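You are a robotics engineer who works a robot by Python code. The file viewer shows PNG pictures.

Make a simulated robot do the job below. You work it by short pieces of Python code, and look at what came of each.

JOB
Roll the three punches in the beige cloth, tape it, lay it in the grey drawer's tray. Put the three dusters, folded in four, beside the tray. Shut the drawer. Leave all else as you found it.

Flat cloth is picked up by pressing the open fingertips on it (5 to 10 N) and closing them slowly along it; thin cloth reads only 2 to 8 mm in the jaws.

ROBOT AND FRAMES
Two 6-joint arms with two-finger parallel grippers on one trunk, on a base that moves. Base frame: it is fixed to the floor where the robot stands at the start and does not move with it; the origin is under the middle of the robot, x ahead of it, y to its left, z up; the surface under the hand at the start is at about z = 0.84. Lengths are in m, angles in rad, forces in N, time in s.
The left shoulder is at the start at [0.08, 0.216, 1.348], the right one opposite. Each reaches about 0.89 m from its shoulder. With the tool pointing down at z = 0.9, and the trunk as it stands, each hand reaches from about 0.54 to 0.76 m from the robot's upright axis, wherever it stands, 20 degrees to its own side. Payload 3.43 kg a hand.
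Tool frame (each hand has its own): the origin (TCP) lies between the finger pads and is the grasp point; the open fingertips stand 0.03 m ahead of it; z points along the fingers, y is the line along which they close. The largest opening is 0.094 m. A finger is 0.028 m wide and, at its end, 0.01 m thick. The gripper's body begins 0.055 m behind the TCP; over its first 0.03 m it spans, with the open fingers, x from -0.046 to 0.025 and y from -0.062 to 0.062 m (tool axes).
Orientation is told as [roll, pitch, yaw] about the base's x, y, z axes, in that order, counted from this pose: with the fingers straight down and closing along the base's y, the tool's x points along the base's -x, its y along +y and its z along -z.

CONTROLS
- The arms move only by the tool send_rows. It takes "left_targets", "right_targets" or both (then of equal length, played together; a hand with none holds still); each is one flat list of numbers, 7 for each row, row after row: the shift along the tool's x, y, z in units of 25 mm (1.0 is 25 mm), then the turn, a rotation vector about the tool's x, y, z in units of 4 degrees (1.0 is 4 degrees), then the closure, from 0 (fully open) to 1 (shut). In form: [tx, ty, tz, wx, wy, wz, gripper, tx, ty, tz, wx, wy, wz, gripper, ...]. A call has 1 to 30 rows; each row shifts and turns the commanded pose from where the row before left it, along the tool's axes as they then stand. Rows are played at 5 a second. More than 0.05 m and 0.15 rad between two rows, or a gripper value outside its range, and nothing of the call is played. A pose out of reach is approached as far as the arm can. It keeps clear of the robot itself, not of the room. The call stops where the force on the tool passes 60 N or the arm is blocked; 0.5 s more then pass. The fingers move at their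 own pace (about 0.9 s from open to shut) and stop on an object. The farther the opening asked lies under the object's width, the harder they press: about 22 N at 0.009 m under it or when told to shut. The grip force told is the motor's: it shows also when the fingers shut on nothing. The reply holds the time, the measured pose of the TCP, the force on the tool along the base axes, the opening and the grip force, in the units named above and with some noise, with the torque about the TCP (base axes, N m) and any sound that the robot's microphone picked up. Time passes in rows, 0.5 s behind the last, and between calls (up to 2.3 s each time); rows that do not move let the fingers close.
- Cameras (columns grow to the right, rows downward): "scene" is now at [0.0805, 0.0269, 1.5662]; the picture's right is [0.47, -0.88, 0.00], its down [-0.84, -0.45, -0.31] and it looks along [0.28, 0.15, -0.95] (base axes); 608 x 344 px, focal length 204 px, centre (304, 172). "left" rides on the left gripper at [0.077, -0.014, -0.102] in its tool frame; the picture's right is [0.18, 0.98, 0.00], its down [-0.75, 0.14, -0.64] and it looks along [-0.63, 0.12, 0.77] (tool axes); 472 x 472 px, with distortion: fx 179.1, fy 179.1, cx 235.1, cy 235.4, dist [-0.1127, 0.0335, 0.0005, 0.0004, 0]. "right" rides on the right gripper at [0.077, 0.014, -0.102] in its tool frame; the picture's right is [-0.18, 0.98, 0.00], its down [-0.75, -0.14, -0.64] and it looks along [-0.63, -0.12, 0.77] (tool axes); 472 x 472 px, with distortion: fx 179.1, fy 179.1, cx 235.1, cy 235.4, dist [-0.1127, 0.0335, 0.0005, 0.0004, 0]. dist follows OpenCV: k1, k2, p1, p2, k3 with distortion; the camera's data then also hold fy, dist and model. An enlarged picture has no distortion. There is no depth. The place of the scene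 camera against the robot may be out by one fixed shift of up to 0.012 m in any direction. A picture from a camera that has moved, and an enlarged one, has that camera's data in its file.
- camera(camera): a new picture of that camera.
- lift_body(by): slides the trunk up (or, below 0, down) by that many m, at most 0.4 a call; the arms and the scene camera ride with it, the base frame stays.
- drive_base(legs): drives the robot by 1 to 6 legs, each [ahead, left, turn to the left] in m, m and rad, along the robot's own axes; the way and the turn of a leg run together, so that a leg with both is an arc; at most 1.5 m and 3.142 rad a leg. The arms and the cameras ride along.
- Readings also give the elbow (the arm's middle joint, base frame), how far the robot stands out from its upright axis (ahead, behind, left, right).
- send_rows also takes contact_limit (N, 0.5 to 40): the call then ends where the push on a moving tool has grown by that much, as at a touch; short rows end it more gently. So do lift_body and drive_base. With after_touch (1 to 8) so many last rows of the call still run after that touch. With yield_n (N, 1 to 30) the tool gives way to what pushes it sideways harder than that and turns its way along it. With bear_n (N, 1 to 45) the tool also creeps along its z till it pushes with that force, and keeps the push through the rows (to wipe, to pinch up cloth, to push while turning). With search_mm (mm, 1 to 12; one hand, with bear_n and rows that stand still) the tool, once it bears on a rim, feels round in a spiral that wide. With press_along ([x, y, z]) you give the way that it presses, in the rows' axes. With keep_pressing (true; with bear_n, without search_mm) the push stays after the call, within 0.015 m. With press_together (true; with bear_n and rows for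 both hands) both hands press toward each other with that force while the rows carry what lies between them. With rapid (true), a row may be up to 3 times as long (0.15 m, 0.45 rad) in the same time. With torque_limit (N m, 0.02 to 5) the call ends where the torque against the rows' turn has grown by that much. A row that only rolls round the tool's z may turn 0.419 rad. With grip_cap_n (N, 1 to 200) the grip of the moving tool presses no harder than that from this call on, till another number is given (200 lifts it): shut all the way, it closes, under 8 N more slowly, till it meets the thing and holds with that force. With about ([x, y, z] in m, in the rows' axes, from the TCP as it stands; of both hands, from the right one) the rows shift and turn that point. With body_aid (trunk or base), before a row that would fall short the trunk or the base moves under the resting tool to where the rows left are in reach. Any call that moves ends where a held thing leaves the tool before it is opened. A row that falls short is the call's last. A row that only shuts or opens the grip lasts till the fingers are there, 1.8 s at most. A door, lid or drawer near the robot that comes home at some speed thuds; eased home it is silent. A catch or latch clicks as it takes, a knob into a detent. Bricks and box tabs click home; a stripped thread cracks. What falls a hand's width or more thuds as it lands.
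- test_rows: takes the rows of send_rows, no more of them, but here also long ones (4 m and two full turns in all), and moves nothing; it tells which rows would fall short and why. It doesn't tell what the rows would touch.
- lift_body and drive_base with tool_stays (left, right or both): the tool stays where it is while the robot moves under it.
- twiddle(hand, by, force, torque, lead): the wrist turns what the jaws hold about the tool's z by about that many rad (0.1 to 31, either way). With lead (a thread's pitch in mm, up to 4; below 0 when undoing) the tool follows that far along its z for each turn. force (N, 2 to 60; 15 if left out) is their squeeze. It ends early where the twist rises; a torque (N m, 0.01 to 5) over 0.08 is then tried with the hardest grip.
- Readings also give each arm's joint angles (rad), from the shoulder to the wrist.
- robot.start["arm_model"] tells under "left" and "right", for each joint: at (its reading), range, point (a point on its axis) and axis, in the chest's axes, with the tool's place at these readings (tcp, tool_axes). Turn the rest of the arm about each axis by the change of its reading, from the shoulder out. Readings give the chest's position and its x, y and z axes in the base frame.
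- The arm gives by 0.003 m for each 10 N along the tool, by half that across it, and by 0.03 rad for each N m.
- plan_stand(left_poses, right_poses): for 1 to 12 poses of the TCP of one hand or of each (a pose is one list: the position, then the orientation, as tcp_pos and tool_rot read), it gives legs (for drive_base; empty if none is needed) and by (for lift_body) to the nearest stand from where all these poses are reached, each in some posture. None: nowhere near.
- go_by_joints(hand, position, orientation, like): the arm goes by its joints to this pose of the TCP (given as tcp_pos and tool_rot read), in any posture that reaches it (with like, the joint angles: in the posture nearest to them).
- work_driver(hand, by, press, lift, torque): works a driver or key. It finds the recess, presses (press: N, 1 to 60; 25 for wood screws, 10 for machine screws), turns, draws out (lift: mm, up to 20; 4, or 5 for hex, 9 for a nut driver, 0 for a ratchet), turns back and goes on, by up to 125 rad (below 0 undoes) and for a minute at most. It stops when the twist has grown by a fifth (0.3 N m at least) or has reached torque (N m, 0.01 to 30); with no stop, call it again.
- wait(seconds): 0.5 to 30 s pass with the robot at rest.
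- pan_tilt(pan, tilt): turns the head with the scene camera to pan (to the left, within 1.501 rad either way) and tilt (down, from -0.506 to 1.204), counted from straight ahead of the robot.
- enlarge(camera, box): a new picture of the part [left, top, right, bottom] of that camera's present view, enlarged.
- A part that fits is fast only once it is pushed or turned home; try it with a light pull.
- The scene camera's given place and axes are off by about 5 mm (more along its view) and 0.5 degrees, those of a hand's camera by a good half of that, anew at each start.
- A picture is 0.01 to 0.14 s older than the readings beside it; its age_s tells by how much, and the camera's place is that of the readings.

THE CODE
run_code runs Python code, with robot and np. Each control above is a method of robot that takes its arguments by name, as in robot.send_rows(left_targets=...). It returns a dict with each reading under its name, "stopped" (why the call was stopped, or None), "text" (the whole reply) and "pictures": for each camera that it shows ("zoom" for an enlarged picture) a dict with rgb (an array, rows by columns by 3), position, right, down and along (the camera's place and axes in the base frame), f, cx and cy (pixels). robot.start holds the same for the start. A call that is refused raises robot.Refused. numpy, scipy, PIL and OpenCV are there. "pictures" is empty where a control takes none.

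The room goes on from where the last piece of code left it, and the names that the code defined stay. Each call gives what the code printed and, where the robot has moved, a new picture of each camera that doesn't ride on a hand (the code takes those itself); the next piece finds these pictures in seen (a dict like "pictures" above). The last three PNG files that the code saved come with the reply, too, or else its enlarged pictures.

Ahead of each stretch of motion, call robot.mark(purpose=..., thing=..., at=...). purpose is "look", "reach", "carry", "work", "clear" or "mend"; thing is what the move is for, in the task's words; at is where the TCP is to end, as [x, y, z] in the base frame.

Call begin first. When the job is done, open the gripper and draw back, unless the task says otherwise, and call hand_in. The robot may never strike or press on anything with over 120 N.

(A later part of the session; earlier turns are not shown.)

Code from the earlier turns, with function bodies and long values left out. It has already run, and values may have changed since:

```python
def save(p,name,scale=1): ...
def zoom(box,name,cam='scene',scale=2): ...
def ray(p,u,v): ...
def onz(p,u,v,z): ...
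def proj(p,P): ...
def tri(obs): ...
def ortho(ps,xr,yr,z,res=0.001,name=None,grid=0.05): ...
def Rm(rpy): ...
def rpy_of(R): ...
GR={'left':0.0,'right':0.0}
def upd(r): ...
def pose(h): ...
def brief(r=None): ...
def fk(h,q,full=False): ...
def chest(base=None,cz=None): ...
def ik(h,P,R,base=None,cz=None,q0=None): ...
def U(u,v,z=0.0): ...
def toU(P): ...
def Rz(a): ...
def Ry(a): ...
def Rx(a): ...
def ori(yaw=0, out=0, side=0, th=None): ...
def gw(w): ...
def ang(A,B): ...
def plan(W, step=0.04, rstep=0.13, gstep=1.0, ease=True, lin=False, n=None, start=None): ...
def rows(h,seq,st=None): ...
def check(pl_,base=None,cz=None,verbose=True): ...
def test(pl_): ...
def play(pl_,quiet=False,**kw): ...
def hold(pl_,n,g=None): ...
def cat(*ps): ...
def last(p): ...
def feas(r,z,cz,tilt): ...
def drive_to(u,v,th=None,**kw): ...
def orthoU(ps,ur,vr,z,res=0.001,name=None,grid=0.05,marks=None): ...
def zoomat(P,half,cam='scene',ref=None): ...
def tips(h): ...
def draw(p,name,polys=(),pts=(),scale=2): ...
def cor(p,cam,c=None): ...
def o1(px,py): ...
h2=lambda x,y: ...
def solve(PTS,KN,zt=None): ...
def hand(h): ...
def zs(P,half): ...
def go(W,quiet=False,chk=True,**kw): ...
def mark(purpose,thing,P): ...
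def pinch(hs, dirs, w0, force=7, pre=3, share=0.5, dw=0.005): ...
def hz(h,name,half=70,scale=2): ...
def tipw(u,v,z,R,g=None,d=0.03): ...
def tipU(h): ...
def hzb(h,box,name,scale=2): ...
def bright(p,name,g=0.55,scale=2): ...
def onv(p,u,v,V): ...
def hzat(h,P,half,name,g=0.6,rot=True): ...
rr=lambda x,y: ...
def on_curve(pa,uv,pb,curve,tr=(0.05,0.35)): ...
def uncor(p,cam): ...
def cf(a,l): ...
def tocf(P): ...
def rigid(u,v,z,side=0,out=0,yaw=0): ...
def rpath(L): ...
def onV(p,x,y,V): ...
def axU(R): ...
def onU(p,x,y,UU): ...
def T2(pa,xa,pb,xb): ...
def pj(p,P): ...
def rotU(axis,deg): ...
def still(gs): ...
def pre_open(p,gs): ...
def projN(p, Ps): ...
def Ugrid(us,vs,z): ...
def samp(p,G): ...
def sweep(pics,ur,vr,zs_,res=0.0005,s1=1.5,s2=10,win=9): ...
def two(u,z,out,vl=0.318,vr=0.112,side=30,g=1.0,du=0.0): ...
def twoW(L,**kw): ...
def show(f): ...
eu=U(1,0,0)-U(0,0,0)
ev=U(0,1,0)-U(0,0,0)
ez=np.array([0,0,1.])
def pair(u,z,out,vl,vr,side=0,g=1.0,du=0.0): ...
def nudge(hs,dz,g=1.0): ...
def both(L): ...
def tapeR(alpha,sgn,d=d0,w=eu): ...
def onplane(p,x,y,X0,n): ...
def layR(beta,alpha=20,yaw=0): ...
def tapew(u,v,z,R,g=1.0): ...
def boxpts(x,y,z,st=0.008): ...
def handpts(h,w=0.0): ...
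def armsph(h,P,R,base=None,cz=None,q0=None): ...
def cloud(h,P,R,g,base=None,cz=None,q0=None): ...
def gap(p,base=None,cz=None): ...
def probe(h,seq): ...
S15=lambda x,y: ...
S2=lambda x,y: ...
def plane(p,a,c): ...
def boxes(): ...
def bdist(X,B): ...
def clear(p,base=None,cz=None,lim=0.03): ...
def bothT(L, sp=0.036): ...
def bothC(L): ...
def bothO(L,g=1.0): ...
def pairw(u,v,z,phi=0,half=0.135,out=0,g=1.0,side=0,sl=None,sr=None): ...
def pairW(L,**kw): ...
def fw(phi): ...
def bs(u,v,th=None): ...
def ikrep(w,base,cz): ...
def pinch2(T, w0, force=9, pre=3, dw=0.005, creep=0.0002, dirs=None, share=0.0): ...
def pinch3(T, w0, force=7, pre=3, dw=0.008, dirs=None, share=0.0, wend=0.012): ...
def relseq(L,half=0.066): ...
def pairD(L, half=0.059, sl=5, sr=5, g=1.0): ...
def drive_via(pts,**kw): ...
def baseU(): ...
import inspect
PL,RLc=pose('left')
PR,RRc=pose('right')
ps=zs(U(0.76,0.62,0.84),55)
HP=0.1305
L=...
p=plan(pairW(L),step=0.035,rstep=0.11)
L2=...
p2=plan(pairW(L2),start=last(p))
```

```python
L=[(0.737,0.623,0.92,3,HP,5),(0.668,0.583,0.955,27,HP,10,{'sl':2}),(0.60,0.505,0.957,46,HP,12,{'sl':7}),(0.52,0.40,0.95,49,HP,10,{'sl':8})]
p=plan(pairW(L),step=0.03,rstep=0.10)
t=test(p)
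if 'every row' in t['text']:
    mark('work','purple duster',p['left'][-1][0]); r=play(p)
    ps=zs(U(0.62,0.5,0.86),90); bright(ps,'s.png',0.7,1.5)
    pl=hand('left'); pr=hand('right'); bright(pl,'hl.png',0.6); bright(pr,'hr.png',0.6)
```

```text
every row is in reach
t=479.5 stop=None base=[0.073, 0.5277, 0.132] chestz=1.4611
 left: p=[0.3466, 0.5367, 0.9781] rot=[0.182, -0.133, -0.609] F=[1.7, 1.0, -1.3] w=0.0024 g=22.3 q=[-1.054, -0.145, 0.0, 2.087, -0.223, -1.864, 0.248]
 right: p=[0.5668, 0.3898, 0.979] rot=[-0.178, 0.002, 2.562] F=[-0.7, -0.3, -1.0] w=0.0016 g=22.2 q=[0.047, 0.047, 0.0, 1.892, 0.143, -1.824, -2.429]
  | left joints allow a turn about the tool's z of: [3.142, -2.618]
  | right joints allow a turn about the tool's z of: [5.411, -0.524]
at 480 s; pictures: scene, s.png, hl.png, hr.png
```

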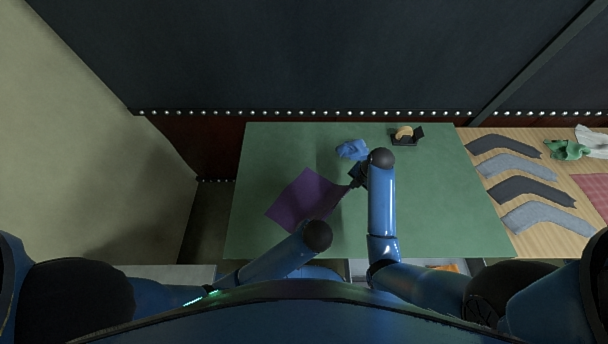

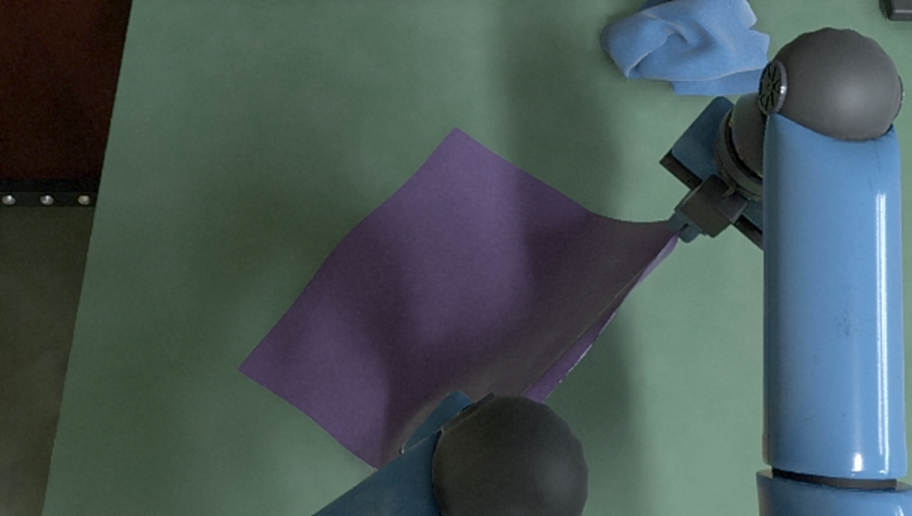

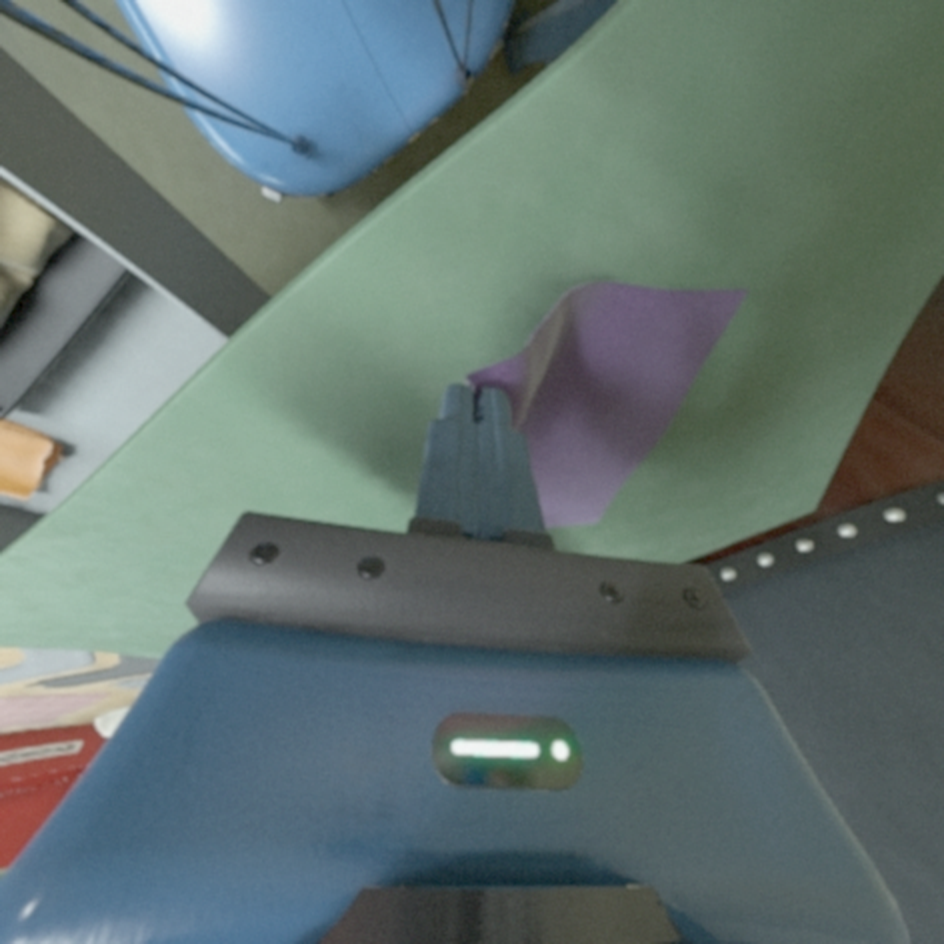

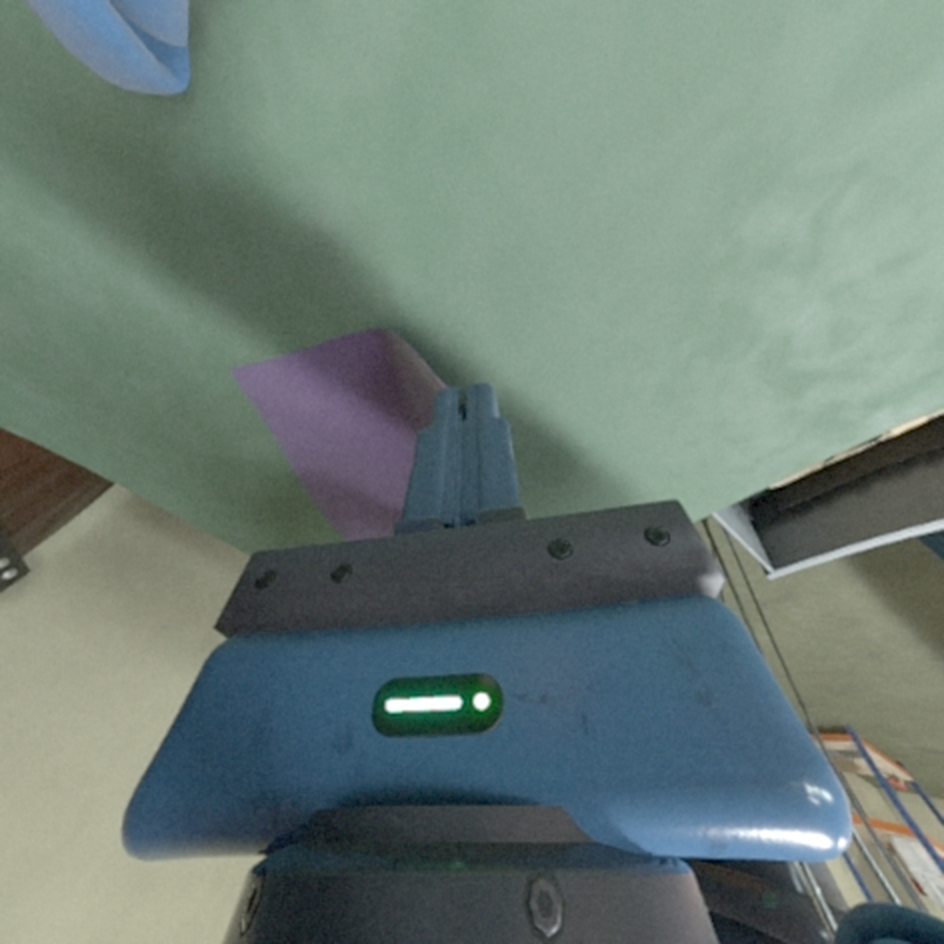

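```python
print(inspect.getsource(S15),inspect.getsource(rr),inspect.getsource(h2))
A=toU(onz(ps,*S15(240,370),0.841)); B=toU(onz(ps,*S15(456,127),0.841)); print('scene far-left',A,'far-right',B,np.linalg.norm(A-B))
A2=toU(onz(pl,*h2(746,291),0.841)); B2=toU(onz(pr,*h2(232,370),0.841)); B3=toU(onz(pl,*h2(600,521),0.841)); print(A2,B2,B3,np.linalg.norm(A2-B2))
print('left edge pt',toU(onz(ps,*S15(376,468),0.841)),'right edge pt',toU(onz(ps,*S15(585,208),0.841)))
for h in('left','right'): print(h,tipU(h))
hzat('left',U(*tipU('left')),50,'hl.png',0.5); hzat('right',U(*tipU('right')),50,'hr.png',0.5)
ps2=zs(U(0.57,0.35,0.94),40); bright(ps2,'s.png',0.6,1.5)
```

```text
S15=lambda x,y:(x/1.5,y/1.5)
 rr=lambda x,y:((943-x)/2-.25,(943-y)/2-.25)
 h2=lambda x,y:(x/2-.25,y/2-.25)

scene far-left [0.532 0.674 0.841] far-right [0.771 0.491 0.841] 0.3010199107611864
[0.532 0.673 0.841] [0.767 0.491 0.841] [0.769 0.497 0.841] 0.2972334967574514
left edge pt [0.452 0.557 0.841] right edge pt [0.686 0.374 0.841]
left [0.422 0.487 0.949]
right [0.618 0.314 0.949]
at 480 s; pictures: hl.png, hr.png, s.png
```

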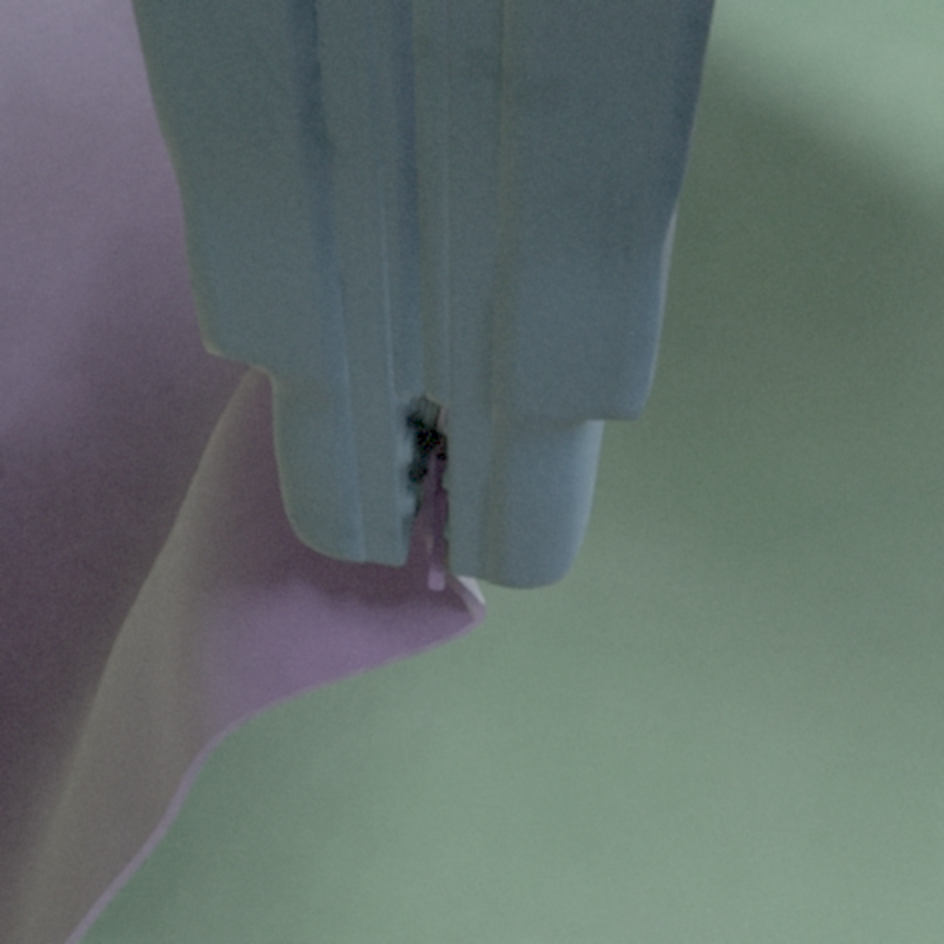

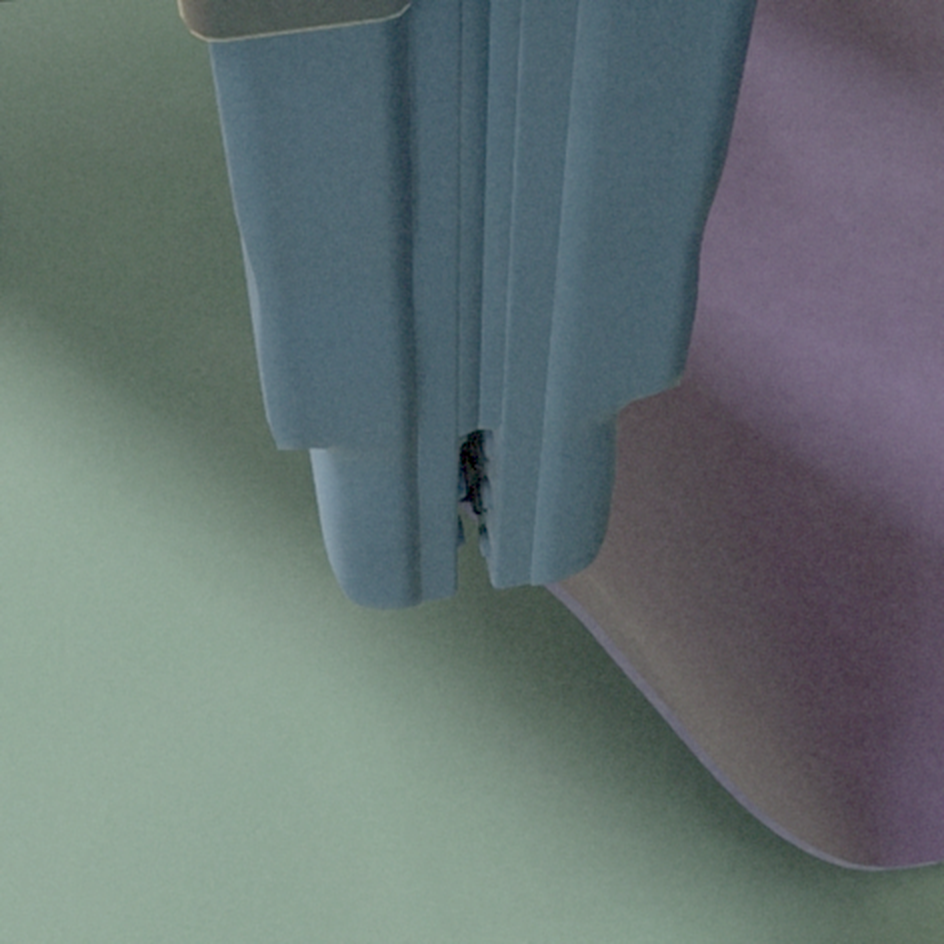

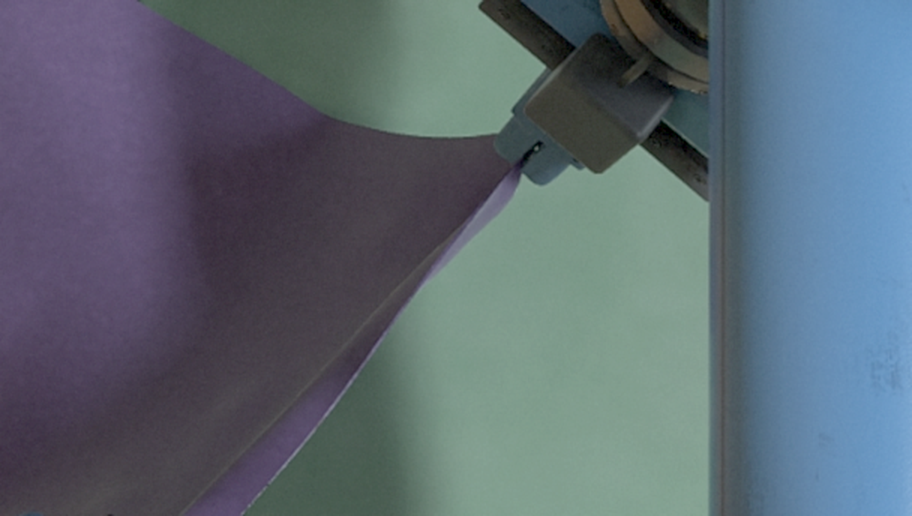

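```python
def FL(f,l,phi=54):
    a=np.radians(phi); return (f*np.cos(a)-l*np.sin(a), f*np.sin(a)+l*np.cos(a))
L=[(*FL(0.69,-0.185),0.962,51.5,HP,12,{'sl':10}),(*FL(0.76,-0.184),0.934,54,HP,13,{'sl':5}),(*FL(0.806,-0.184),0.887,55.5,HP,15,{'sl':1}),(*FL(0.826,-0.184),0.853,55.8,HP,17,{'sl':0})]
p=plan(pairW(L),step=0.025,rstep=0.10)
t=test(p); check(p)
if 'every row' in t['text']:
    mark('work','purple duster',p['left'][-1][0]); r=play(p)
    ps=zs(U(0.62,0.5,0.86),80); bright(ps,'s.png',0.7,1.5)
    zl=hzat('left',U(*tipU('left')),100,'hl.png',0.5); zr=hzat('right',U(*tipU('right')),100,'hr.png',0.5)
```

```text
every row is in reach
left 12 rows; worst 0.0 qmin [-1.02 -0.21  0.    1.77 -0.3  -1.87 -0.09] qmax [-0.52 -0.14  0.    2.17 -0.23 -1.6   0.22] elbow zmin 1.097
right 12 rows; worst 0.0 qmin [-0.27  0.08  0.    1.02  0.15 -1.83 -2.4 ] qmax [ 0.01  0.44  0.    1.87  0.2  -1.24 -2.29] elbow zmin 1.103
t=482.7 stop=None base=[0.073, 0.5277, 0.132] chestz=1.4611
 left: p=[0.4316, 0.6909, 0.8815] rot=[0.298, -0.003, -0.459] F=[2.0, -0.7, 0.3] w=0.0024 g=22.0 q=[-0.534, -0.147, 0.0, 1.772, -0.297, -1.6, -0.075]
 right: p=[0.6665, 0.5744, 0.882] rot=[-0.295, -0.004, 2.677] F=[-1.4, -0.6, -0.1] w=0.0016 g=22.0 q=[-0.264, 0.426, 0.0, 1.045, 0.202, -1.253, -2.318]
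  | left joints allow a turn about the tool's z of: [2.793, -2.967]
  | right joints allow a turn about the tool's z of: [5.236, -0.698]
at 483 s; pictures: scene, s.png, hl.png, hr.png
```

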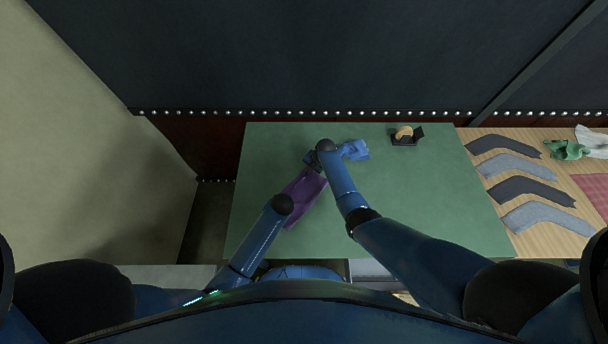

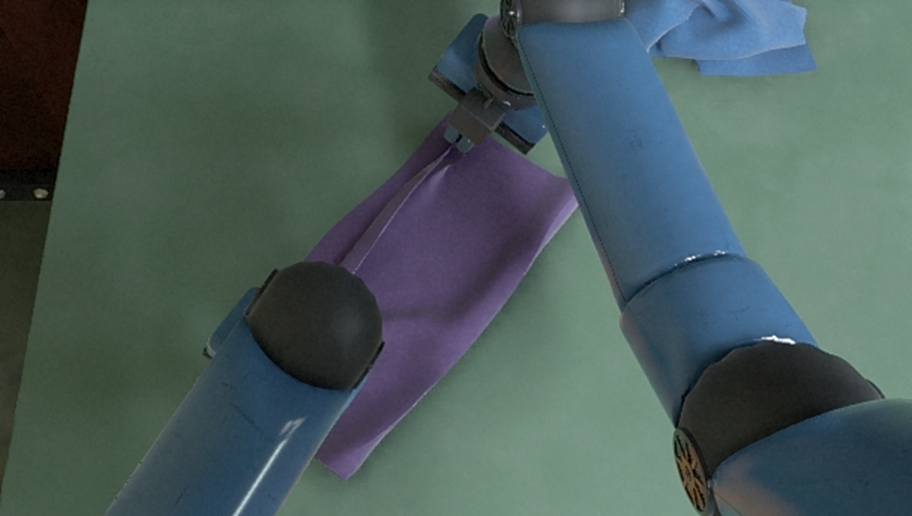

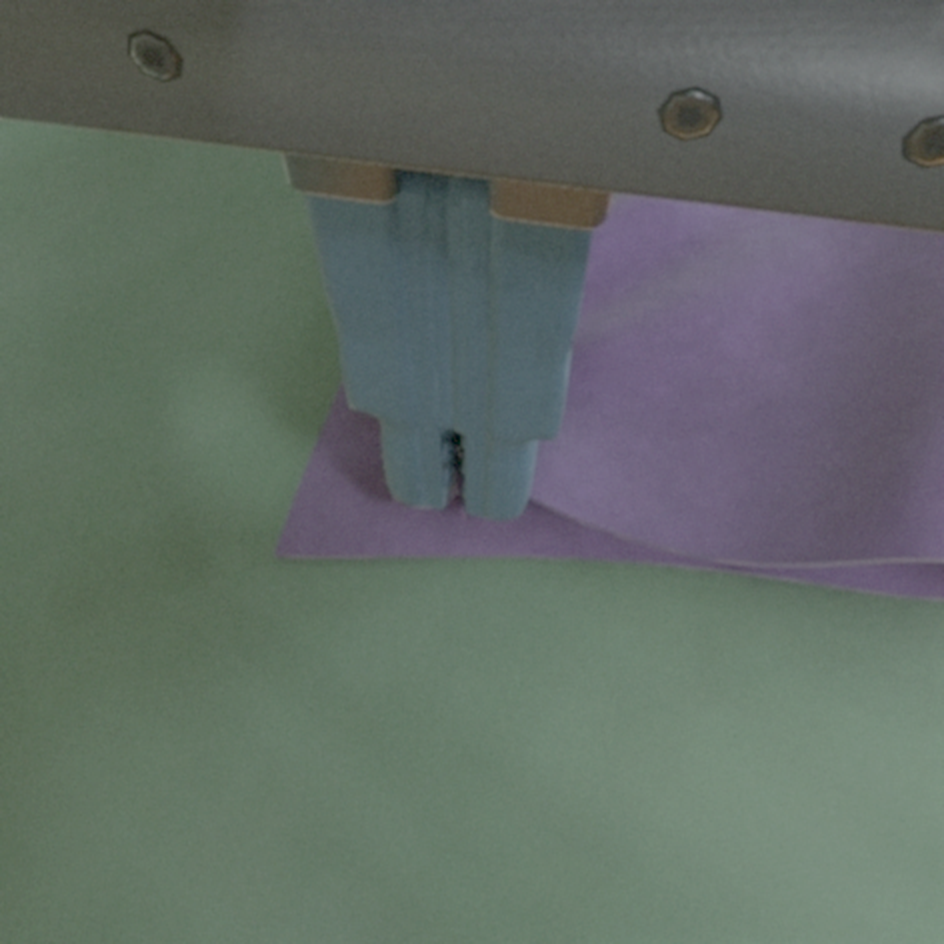

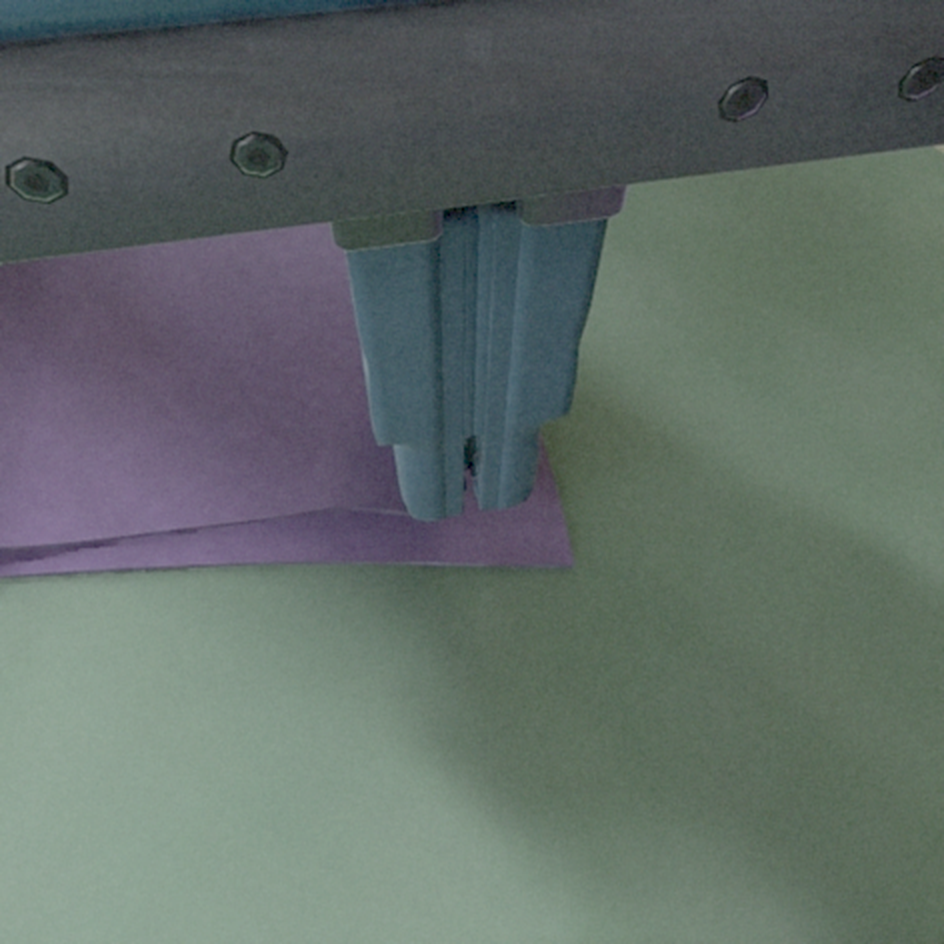

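```python
g14=gw(0.014)
p0=hold(still({'left':g14,'right':g14}),0)
L=[(*FL(0.843,-0.184),0.852,55.8,HP+0.002,20,g14),(*FL(0.864,-0.184),0.852,55.8,HP+0.004,23,g14),(*FL(0.870,-0.184),0.866,55.8,HP+0.004,23,g14)]
p1=plan(pairW(L),step=0.012,start=last(p0))
L=[(0.635,0.585,0.915,47,0.13,15,gw(0.025)),(0.56,0.60,0.945,15,0.115,10,gw(0.04))]
p2=plan(pairW(L),start=last(p1))
p=cat(p0,p1,p2); t=test(p); check(p); gap(p)
if 'every row' in t['text']:
    mark('clear','purple duster',p['left'][-1][0]); r=play(p)
    ps=zs(U(0.6,0.52,0.85),80); bright(ps,'s.png',0.7,1.5)
    pl=hand('left'); pr=hand('right'); bright(pl,'hl.png',0.6); bright(pr,'hr.png',0.6)
```

```text
every row is in reach
left 15 rows; worst 0.0 qmin [-0.52 -0.22  0.    1.74 -0.4  -1.77 -1.22] qmax [-0.1  -0.14  0.    2.15 -0.06 -1.55 -0.08] elbow zmin 1.097
right 15 rows; worst 0.0 qmin [-0.51  0.07  0.    0.88 -0.04 -1.75 -2.36] qmax [-0.27  0.51  0.    1.85  0.29 -1.09 -1.34] elbow zmin 1.103
gap hand-hand 0.138 hand-arm 0.144 arm-arm 0.109 | lowest L 0.845 R 0.845 rows [14 14  0  4  4]
t=487.4 stop=None base=[0.073, 0.5277, 0.132] chestz=1.4611
 left: p=[0.4253, 0.7744, 0.974] rot=[0.168, -0.002, -1.178] F=[0.7, 0.3, 0.6] w=0.0388 g=0.0 q=[-0.11, -0.216, 0.0, 2.147, -0.059, -1.772, -1.222]
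 right: p=[0.5136, 0.5614, 0.9741] rot=[-0.178, -0.004, 1.965] F=[0.3, 0.7, -2.1] w=0.0388 g=0.0 q=[-0.501, 0.058, 0.0, 1.864, -0.04, -1.749, -1.337]
  | left joints allow a turn about the tool's z of: [1.745, -4.189]
  | right joints allow a turn about the tool's z of: [4.363, -1.571]
at 487 s; pictures: scene, s.png, hl.png, hr.png
```

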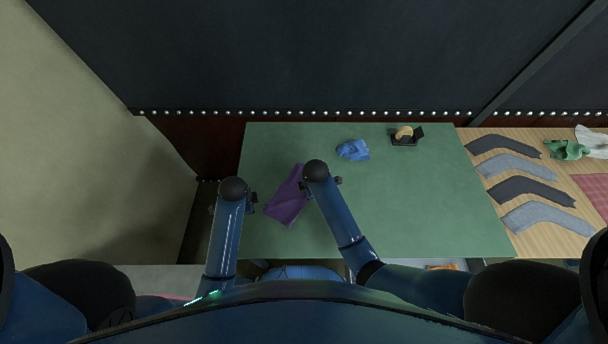

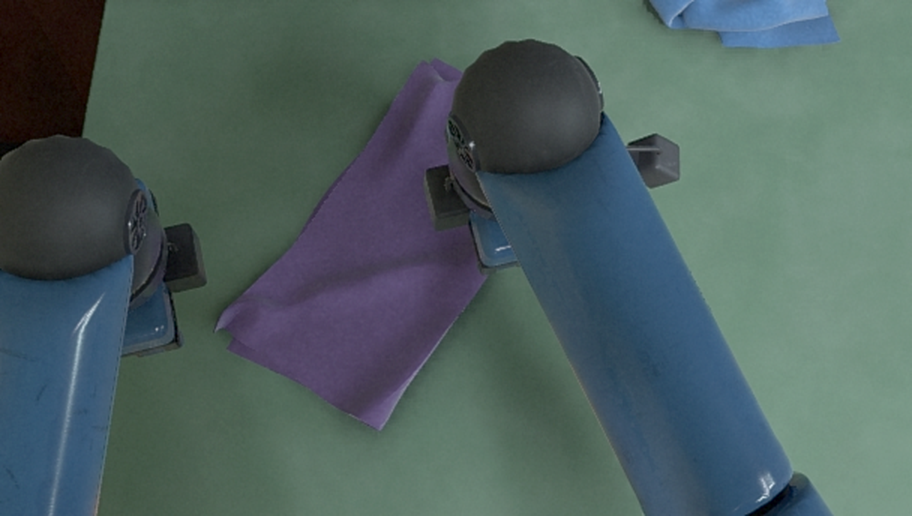

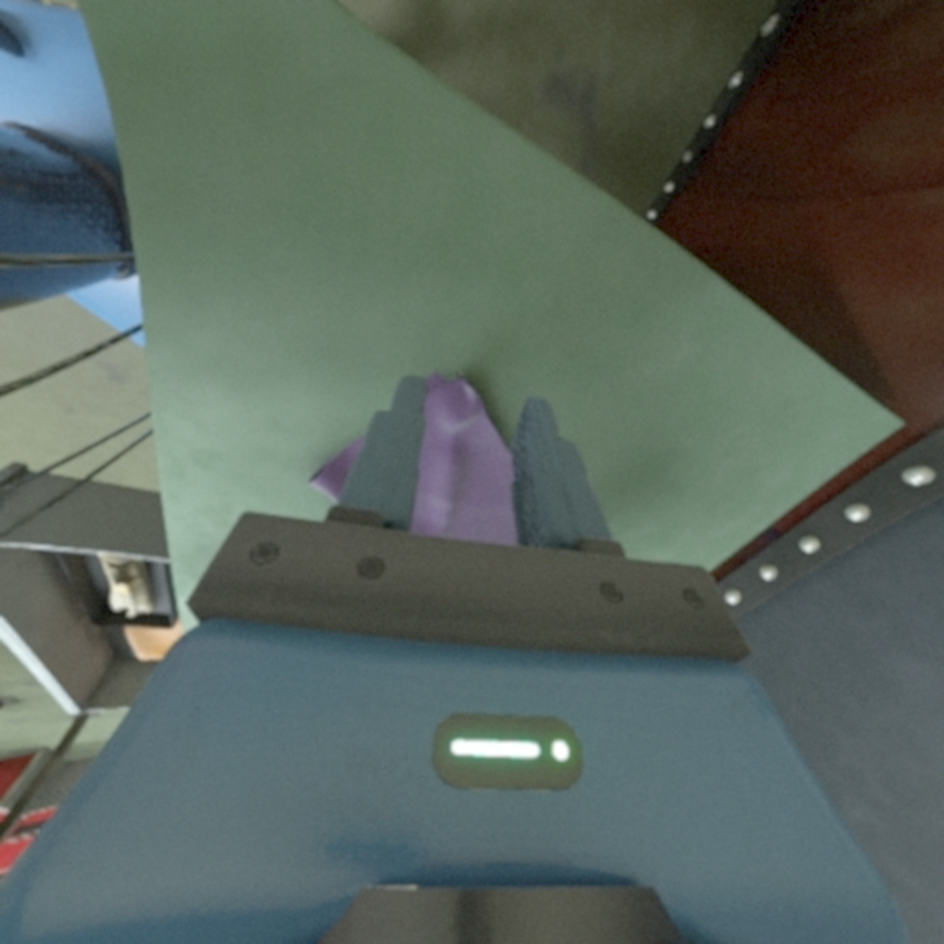

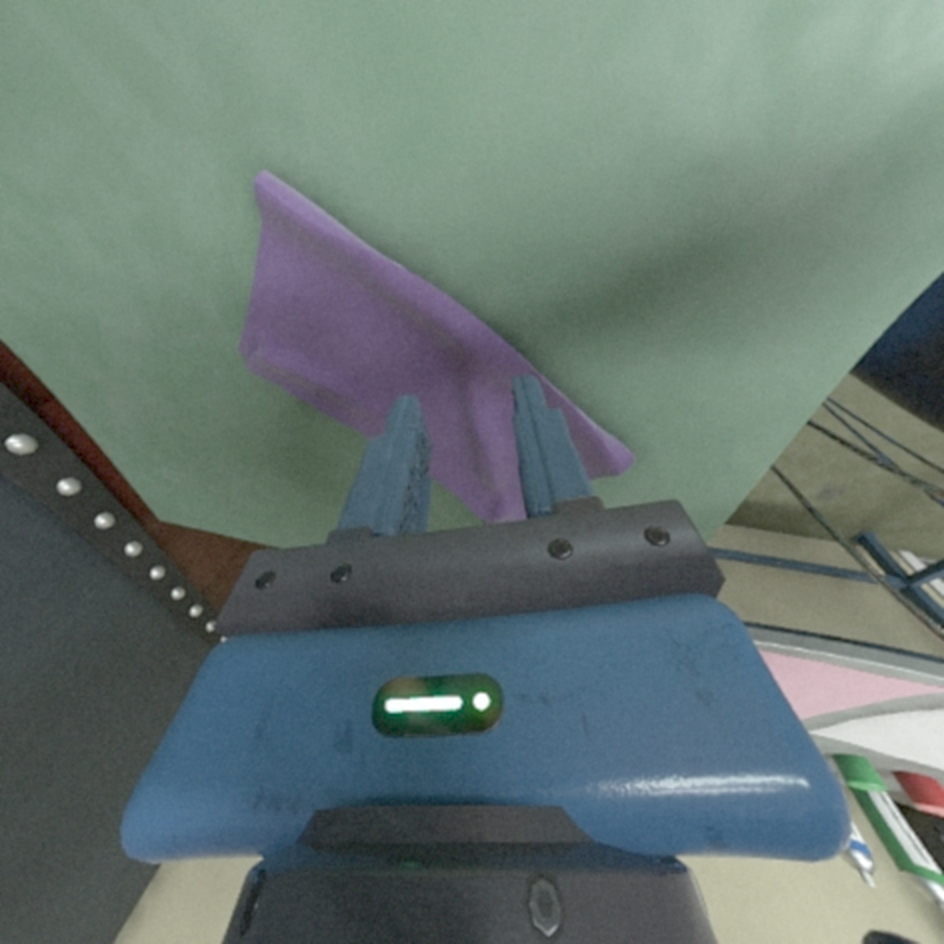

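```python
ps=zs(U(0.50,0.61,0.845),35); bright(ps,'s.png',0.55,1.5)
zl=hzat('left',U(0.535,0.66,0.845),45,'hl.png',0.5); zr=hzat('right',U(0.7,0.48,0.845),70,'hr.png',0.5)
```

```text
at 487 s; pictures: s.png, hl.png, hr.png
```

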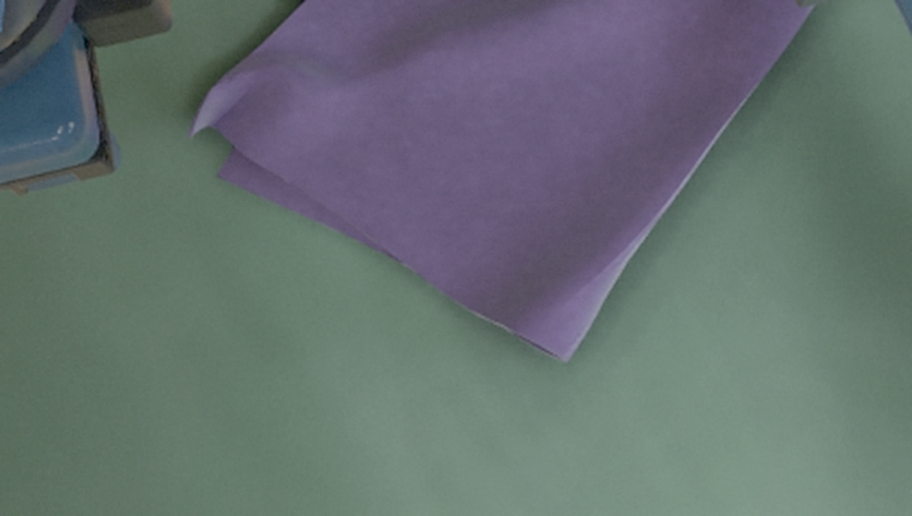

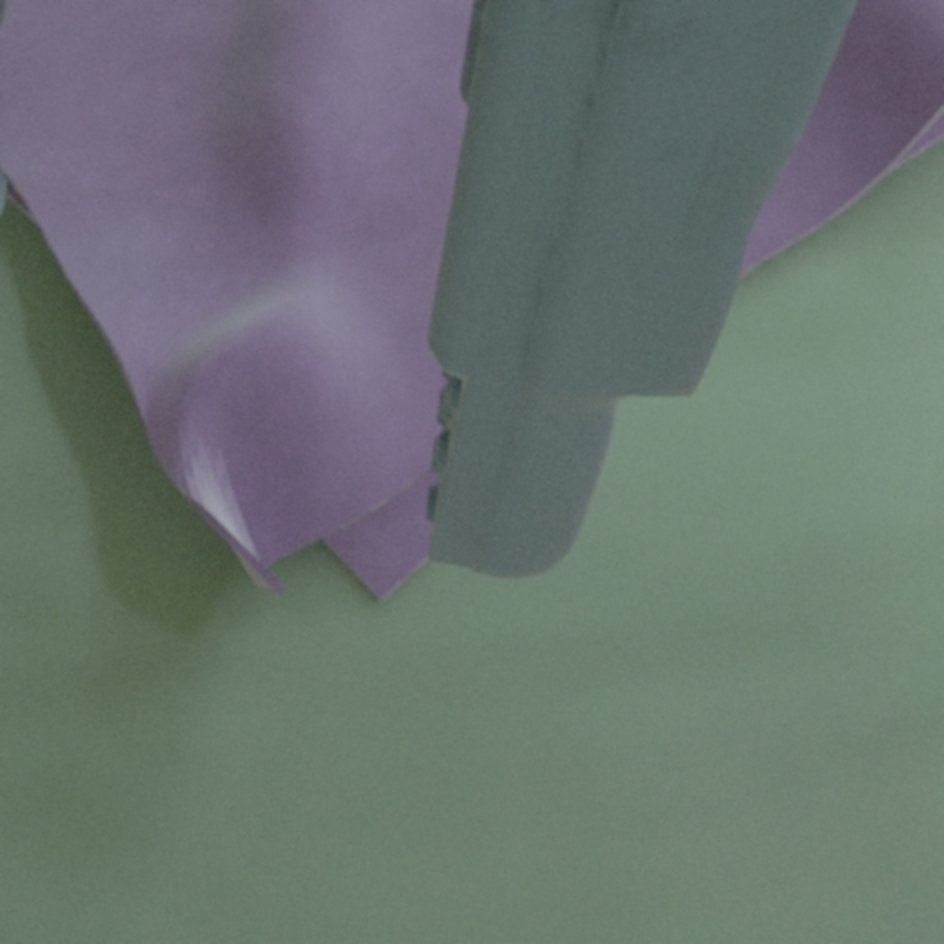

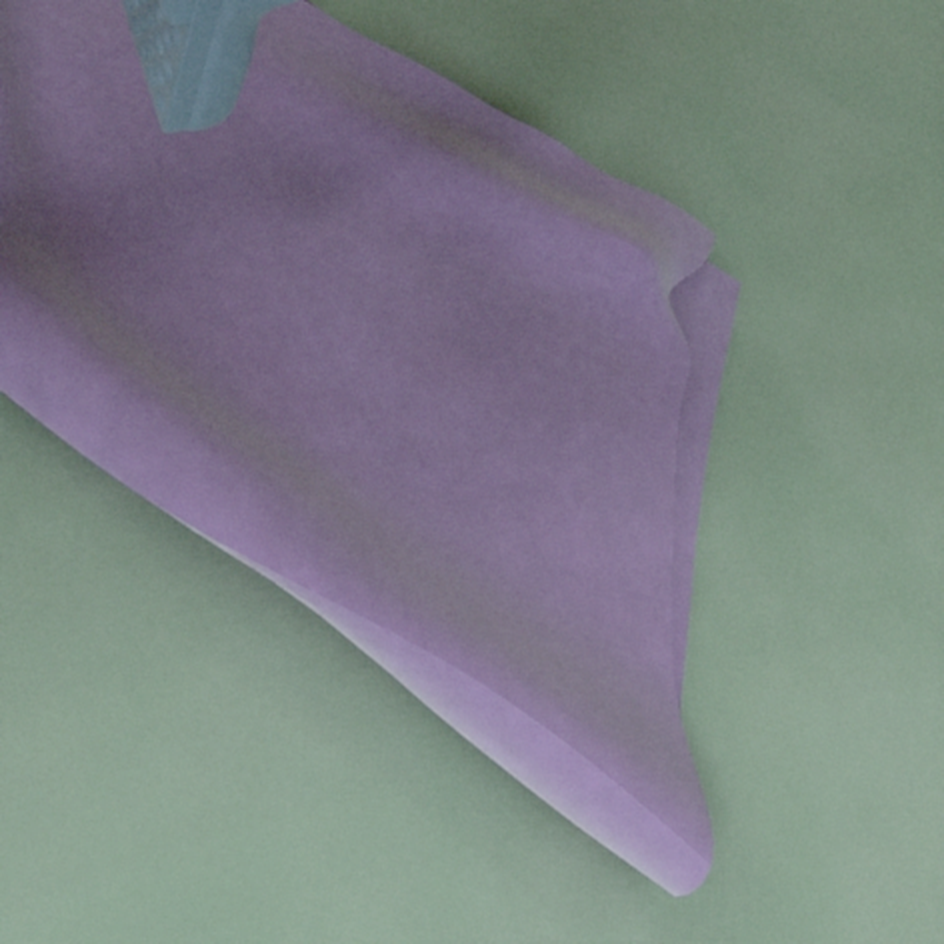

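```python
lo=toU(onz(ps,*S15(217,176),0.841)); lo2=toU(onz(zl,*rr(381,599),0.841)); print('lower corner',lo,lo2)
X,e=tri([(ps,*S15(192,137)),(zl,*rr(283,593))]); print('top corner',toU(X),e)
X,e=tri([(ps,*S15(212,126)),(zl,*rr(265,565))]); print('top ear base',toU(X),e)
X,e=tri([(ps,*S15(567,362)),(pr,*h2(633,460))]); print('fold corner',toU(X),e)
for x,y in[(300,212),(400,260),(450,298),(510,330),(567,362)]: print(toU(onz(ps,*S15(x,y),0.842)))
print('top edge',[toU(onz(ps,*S15(x,y),0.846)).round(3) for x,y in[(235,147),(290,182),(340,215)]])
print('fold side',[toU(onz(ps,*S15(x,y),0.85)).round(3) for x,y in[(600,305),(650,225),(740,110),(810,10)]])
print('far end',toU(onz(zr,*rr(740,287),0.841)),toU(onz(zr,*rr(690,893),0.846)))
```

```text
lower corner [0.536 0.682 0.841] [0.537 0.683 0.841]
top corner [0.547 0.69  0.849] [0.00021241569309005473, 0.00021241569309010376]
top ear base [0.552 0.685 0.843] [0.00021032632106899034, 0.00021032632106907654]
fold corner [0.473 0.565 0.855] [0.0018340250456425292, 0.0018340250456424132]
[0.523 0.653 0.842]
[0.508 0.619 0.842]
[0.495 0.602 0.842]
[0.485 0.583 0.842]
[0.475 0.564 0.842]
top edge [array([0.544, 0.676, 0.846]), array([0.532, 0.657, 0.846]), array([0.521, 0.639, 0.846])]
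fold side [array([0.491, 0.554, 0.85 ]), array([0.517, 0.538, 0.85 ]), array([0.556, 0.509, 0.85 ]), array([0.592, 0.486, 0.85 ])]
far end [0.794 0.529 0.841] [0.731 0.411 0.846]
at 487 s; pictures: none, as the robot has not moved
```

```python
PH=-30; g42=gw(0.042)
L=[(*FL(0.146,0.7905,PH),0.90,-22,0.078,3,g42),(*FL(0.1425,0.7905,PH),0.862,-29.3,0.0648,0.5,g42)]
p=plan(pairW(L)); t=test(p); check(p); gap(p)
if 'every row' in t['text']:
    mark('reach','purple duster',p['left'][-1][0]); r=play(p)
    zl=hzat('left',U(*tipU('left')),80,'hl.png',0.5); zr=hzat('right',U(*tipU('right')),80,'hr.png',0.5)
    print(tipU('left'),tipU('right'))
```

```text
every row is in reach
left 8 rows; worst 0.0 qmin [-0.17 -0.2   0.    1.76 -0.05 -1.79 -1.91] qmax [-0.09 -0.07  0.    2.13  0.01 -1.68 -1.29] elbow zmin 1.097
right 8 rows; worst 0.0 qmin [-0.78 -0.01  0.    1.64 -0.07 -1.8  -1.25] qmax [-0.53  0.05  0.    1.91 -0.01 -1.67 -0.28] elbow zmin 1.099
gap hand-hand 0.038 hand-arm 0.045 arm-arm 0.027 | lowest L 0.862 R 0.862 rows [7 7 7 7 7]
t=489.4 stop=None base=[0.0731, 0.5277, 0.132] chestz=1.4611
 left: p=[0.4557, 0.7381, 0.8923] rot=[0.01, 0.0, -1.944] F=[1.3, 2.2, 0.5] w=0.0416 g=0.0 q=[-0.183, -0.077, 0.0, 1.765, 0.003, -1.679, -1.897]
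 right: p=[0.4073, 0.6171, 0.8917] rot=[-0.01, 0.007, 1.197] F=[-0.1, -3.4, 2.2] w=0.0416 g=0.0 q=[-0.785, 0.028, 0.0, 1.649, -0.012, -1.681, -0.276]
  | left joints allow a turn about the tool's z of: [1.047, -4.887]
  | right joints allow a turn about the tool's z of: [3.142, -2.618]
[0.551 0.67  0.862] [0.487 0.556 0.862]
at 489 s; pictures: scene, hl.png, hr.png
```

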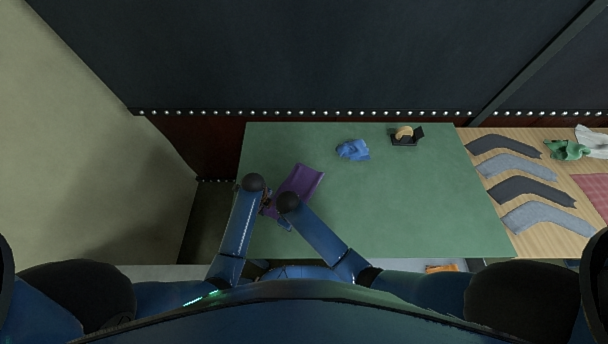

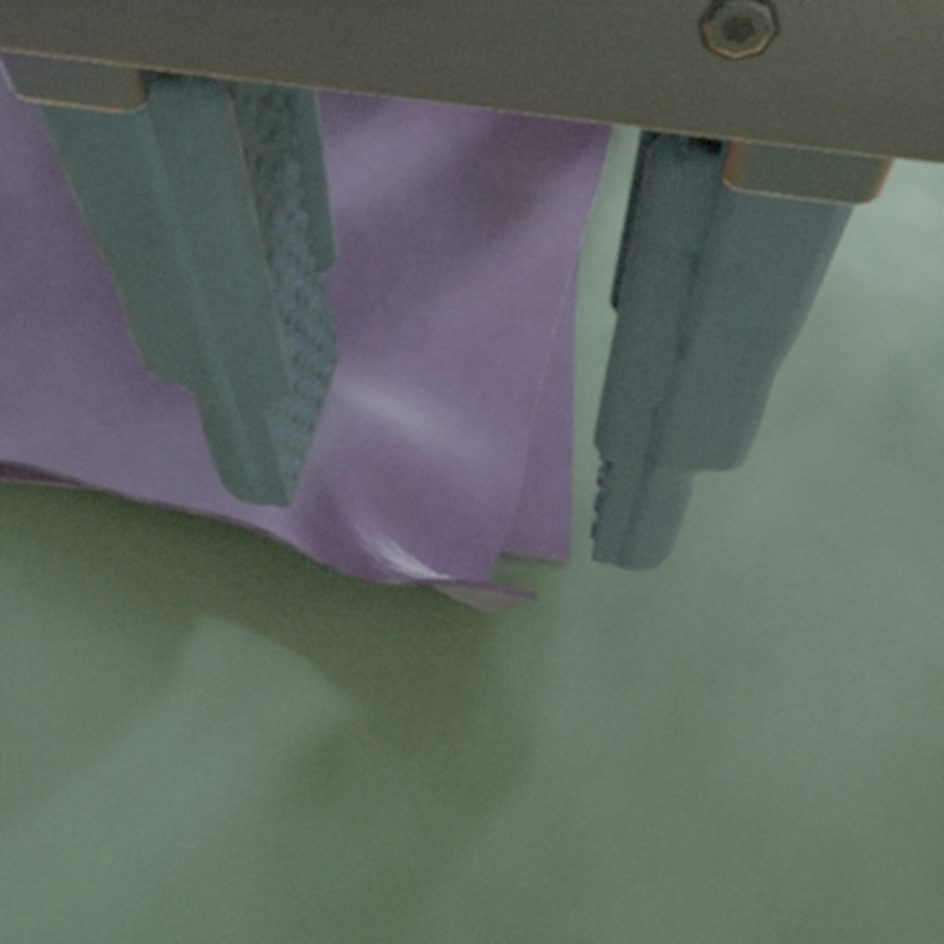

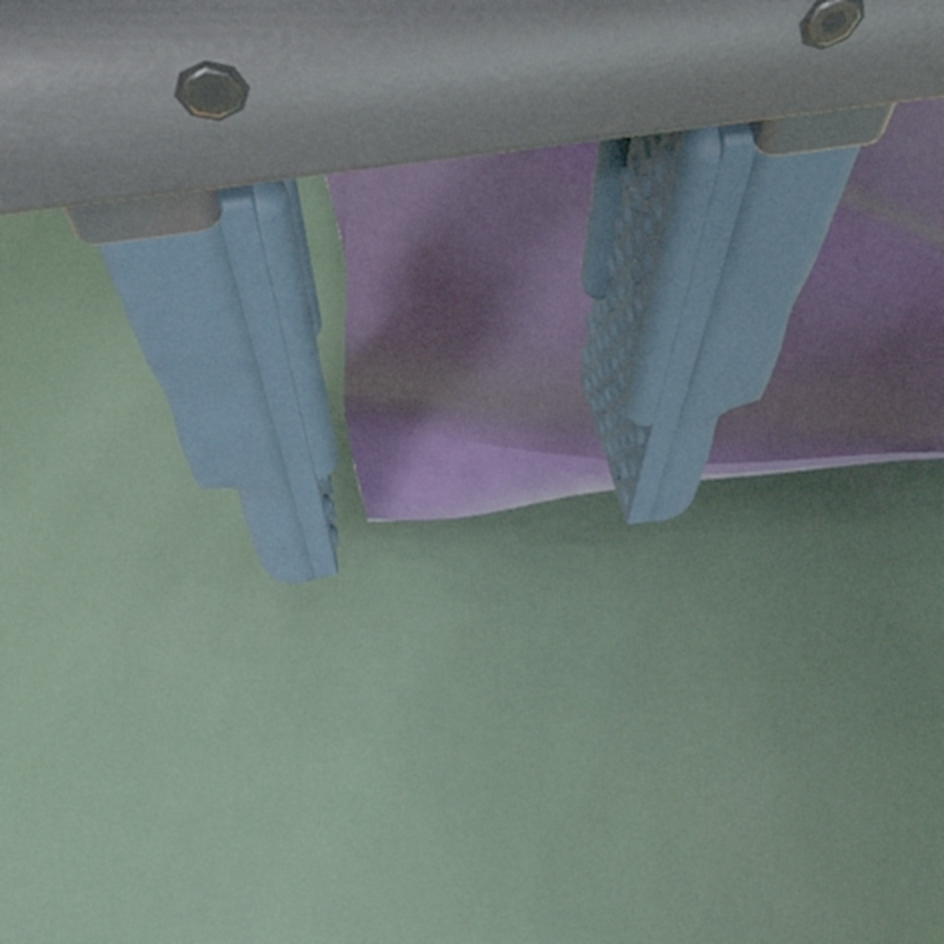

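```python
def toF(P,phi):
    a=np.radians(phi); q=toU(P); return np.array([q[0]*np.cos(a)+q[1]*np.sin(a),-q[0]*np.sin(a)+q[1]*np.cos(a),q[2]]).round(4)
print('lower corner',toF(onz(zl,*rr(570,560),0.841),PH),'edge',toF(onz(zl,*rr(573,430),0.841),PH),'top edge',toF(onz(zl,*rr(525,480),0.844),PH))
print('fold corner',toF(onz(zr,*rr(367,520),0.846),PH),toF(onz(zr,*rr(345,410),0.852),PH),toF(onz(zr,*rr(340,220),0.843),PH))
print([toF(U(*tipU(h)),PH) for h in('left','right')])
def pinchS(hs,dirs,w0,delay,force=8,pre=3,share=0.5,dw=0.004):
    ws=list(np.arange(w0-dw,0.0115,-dw))+[0.0]; p={}
    for h,d,k in zip(hs,dirs,delay):
        P,R=pose(h); s=[(P,R,GR[h])]*(pre+k); prev=w0
        for w in ws:
            s.append((P+np.array(d)*(w0-prev)*share,R,gw(w))); prev=w
        s+=[(P+np.array(d)*(w0-0.003)*share,R,1.0)]*(2+max(delay)-k)
        p[h]=s
    return play(p,bear_n=force)
```

```text
lower corner [0.123 0.86  0.841] edge [0.126 0.836 0.841] top edge [0.132 0.849 0.844]
fold corner [0.128 0.726 0.846] [0.126 0.745 0.852] [0.13  0.8   0.843]
[array([0.142, 0.856, 0.862]), array([0.143, 0.725, 0.862])]
at 489 s; pictures: none, as the robot has not moved
```

```python
L=[(*FL(0.142,0.790,PH),0.8445,-29.0,0.0646,0.6,g42)]
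p=plan(pairW(L),step=0.012); mark('reach','purple duster',p['left'][-1][0]); play(p,quiet=True)
d=U(*fw(PH),0)
mark('work','purple duster',pose('left')[0]+d*0.02)
r=pinchS(['left','right'],[d,d],0.042,[4,0])
print([toF(U(*tipU(h)),PH) for h in('left','right')])
zl=hzat('left',U(*tipU('left')),70,'hl.png',0.5); zr=hzat('right',U(*tipU('right')),70,'hr.png',0.5)
ps=zs(U(0.53,0.60,0.845),40); bright(ps,'s.png',0.55,1.5)
```

```text
t=494.4 stop=None base=[0.073, 0.5277, 0.132] chestz=1.4611
 left: p=[0.4711, 0.7302, 0.8723] rot=[0.014, 0.003, -1.946] F=[-1.9, -0.1, 7.9] w=0.0112 g=20.6 q=[-0.206, -0.03, 0.0, 1.651, 0.002, -1.609, -1.878]
 right: p=[0.4248, 0.6105, 0.872] rot=[-0.014, -0.016, 1.204] F=[-2.7, 1.9, 8.0] w=0.0056 g=4.4 q=[-0.731, 0.037, 0.0, 1.576, -0.007, -1.595, -0.335]
  | left joints allow a turn about the tool's z of: [1.047, -4.887]
  | right joints allow a turn about the tool's z of: [3.316, -2.618]
[array([0.16 , 0.854, 0.842]), array([0.162, 0.726, 0.842])]
at 494 s; pictures: scene, hl.png, hr.png, s.png
```

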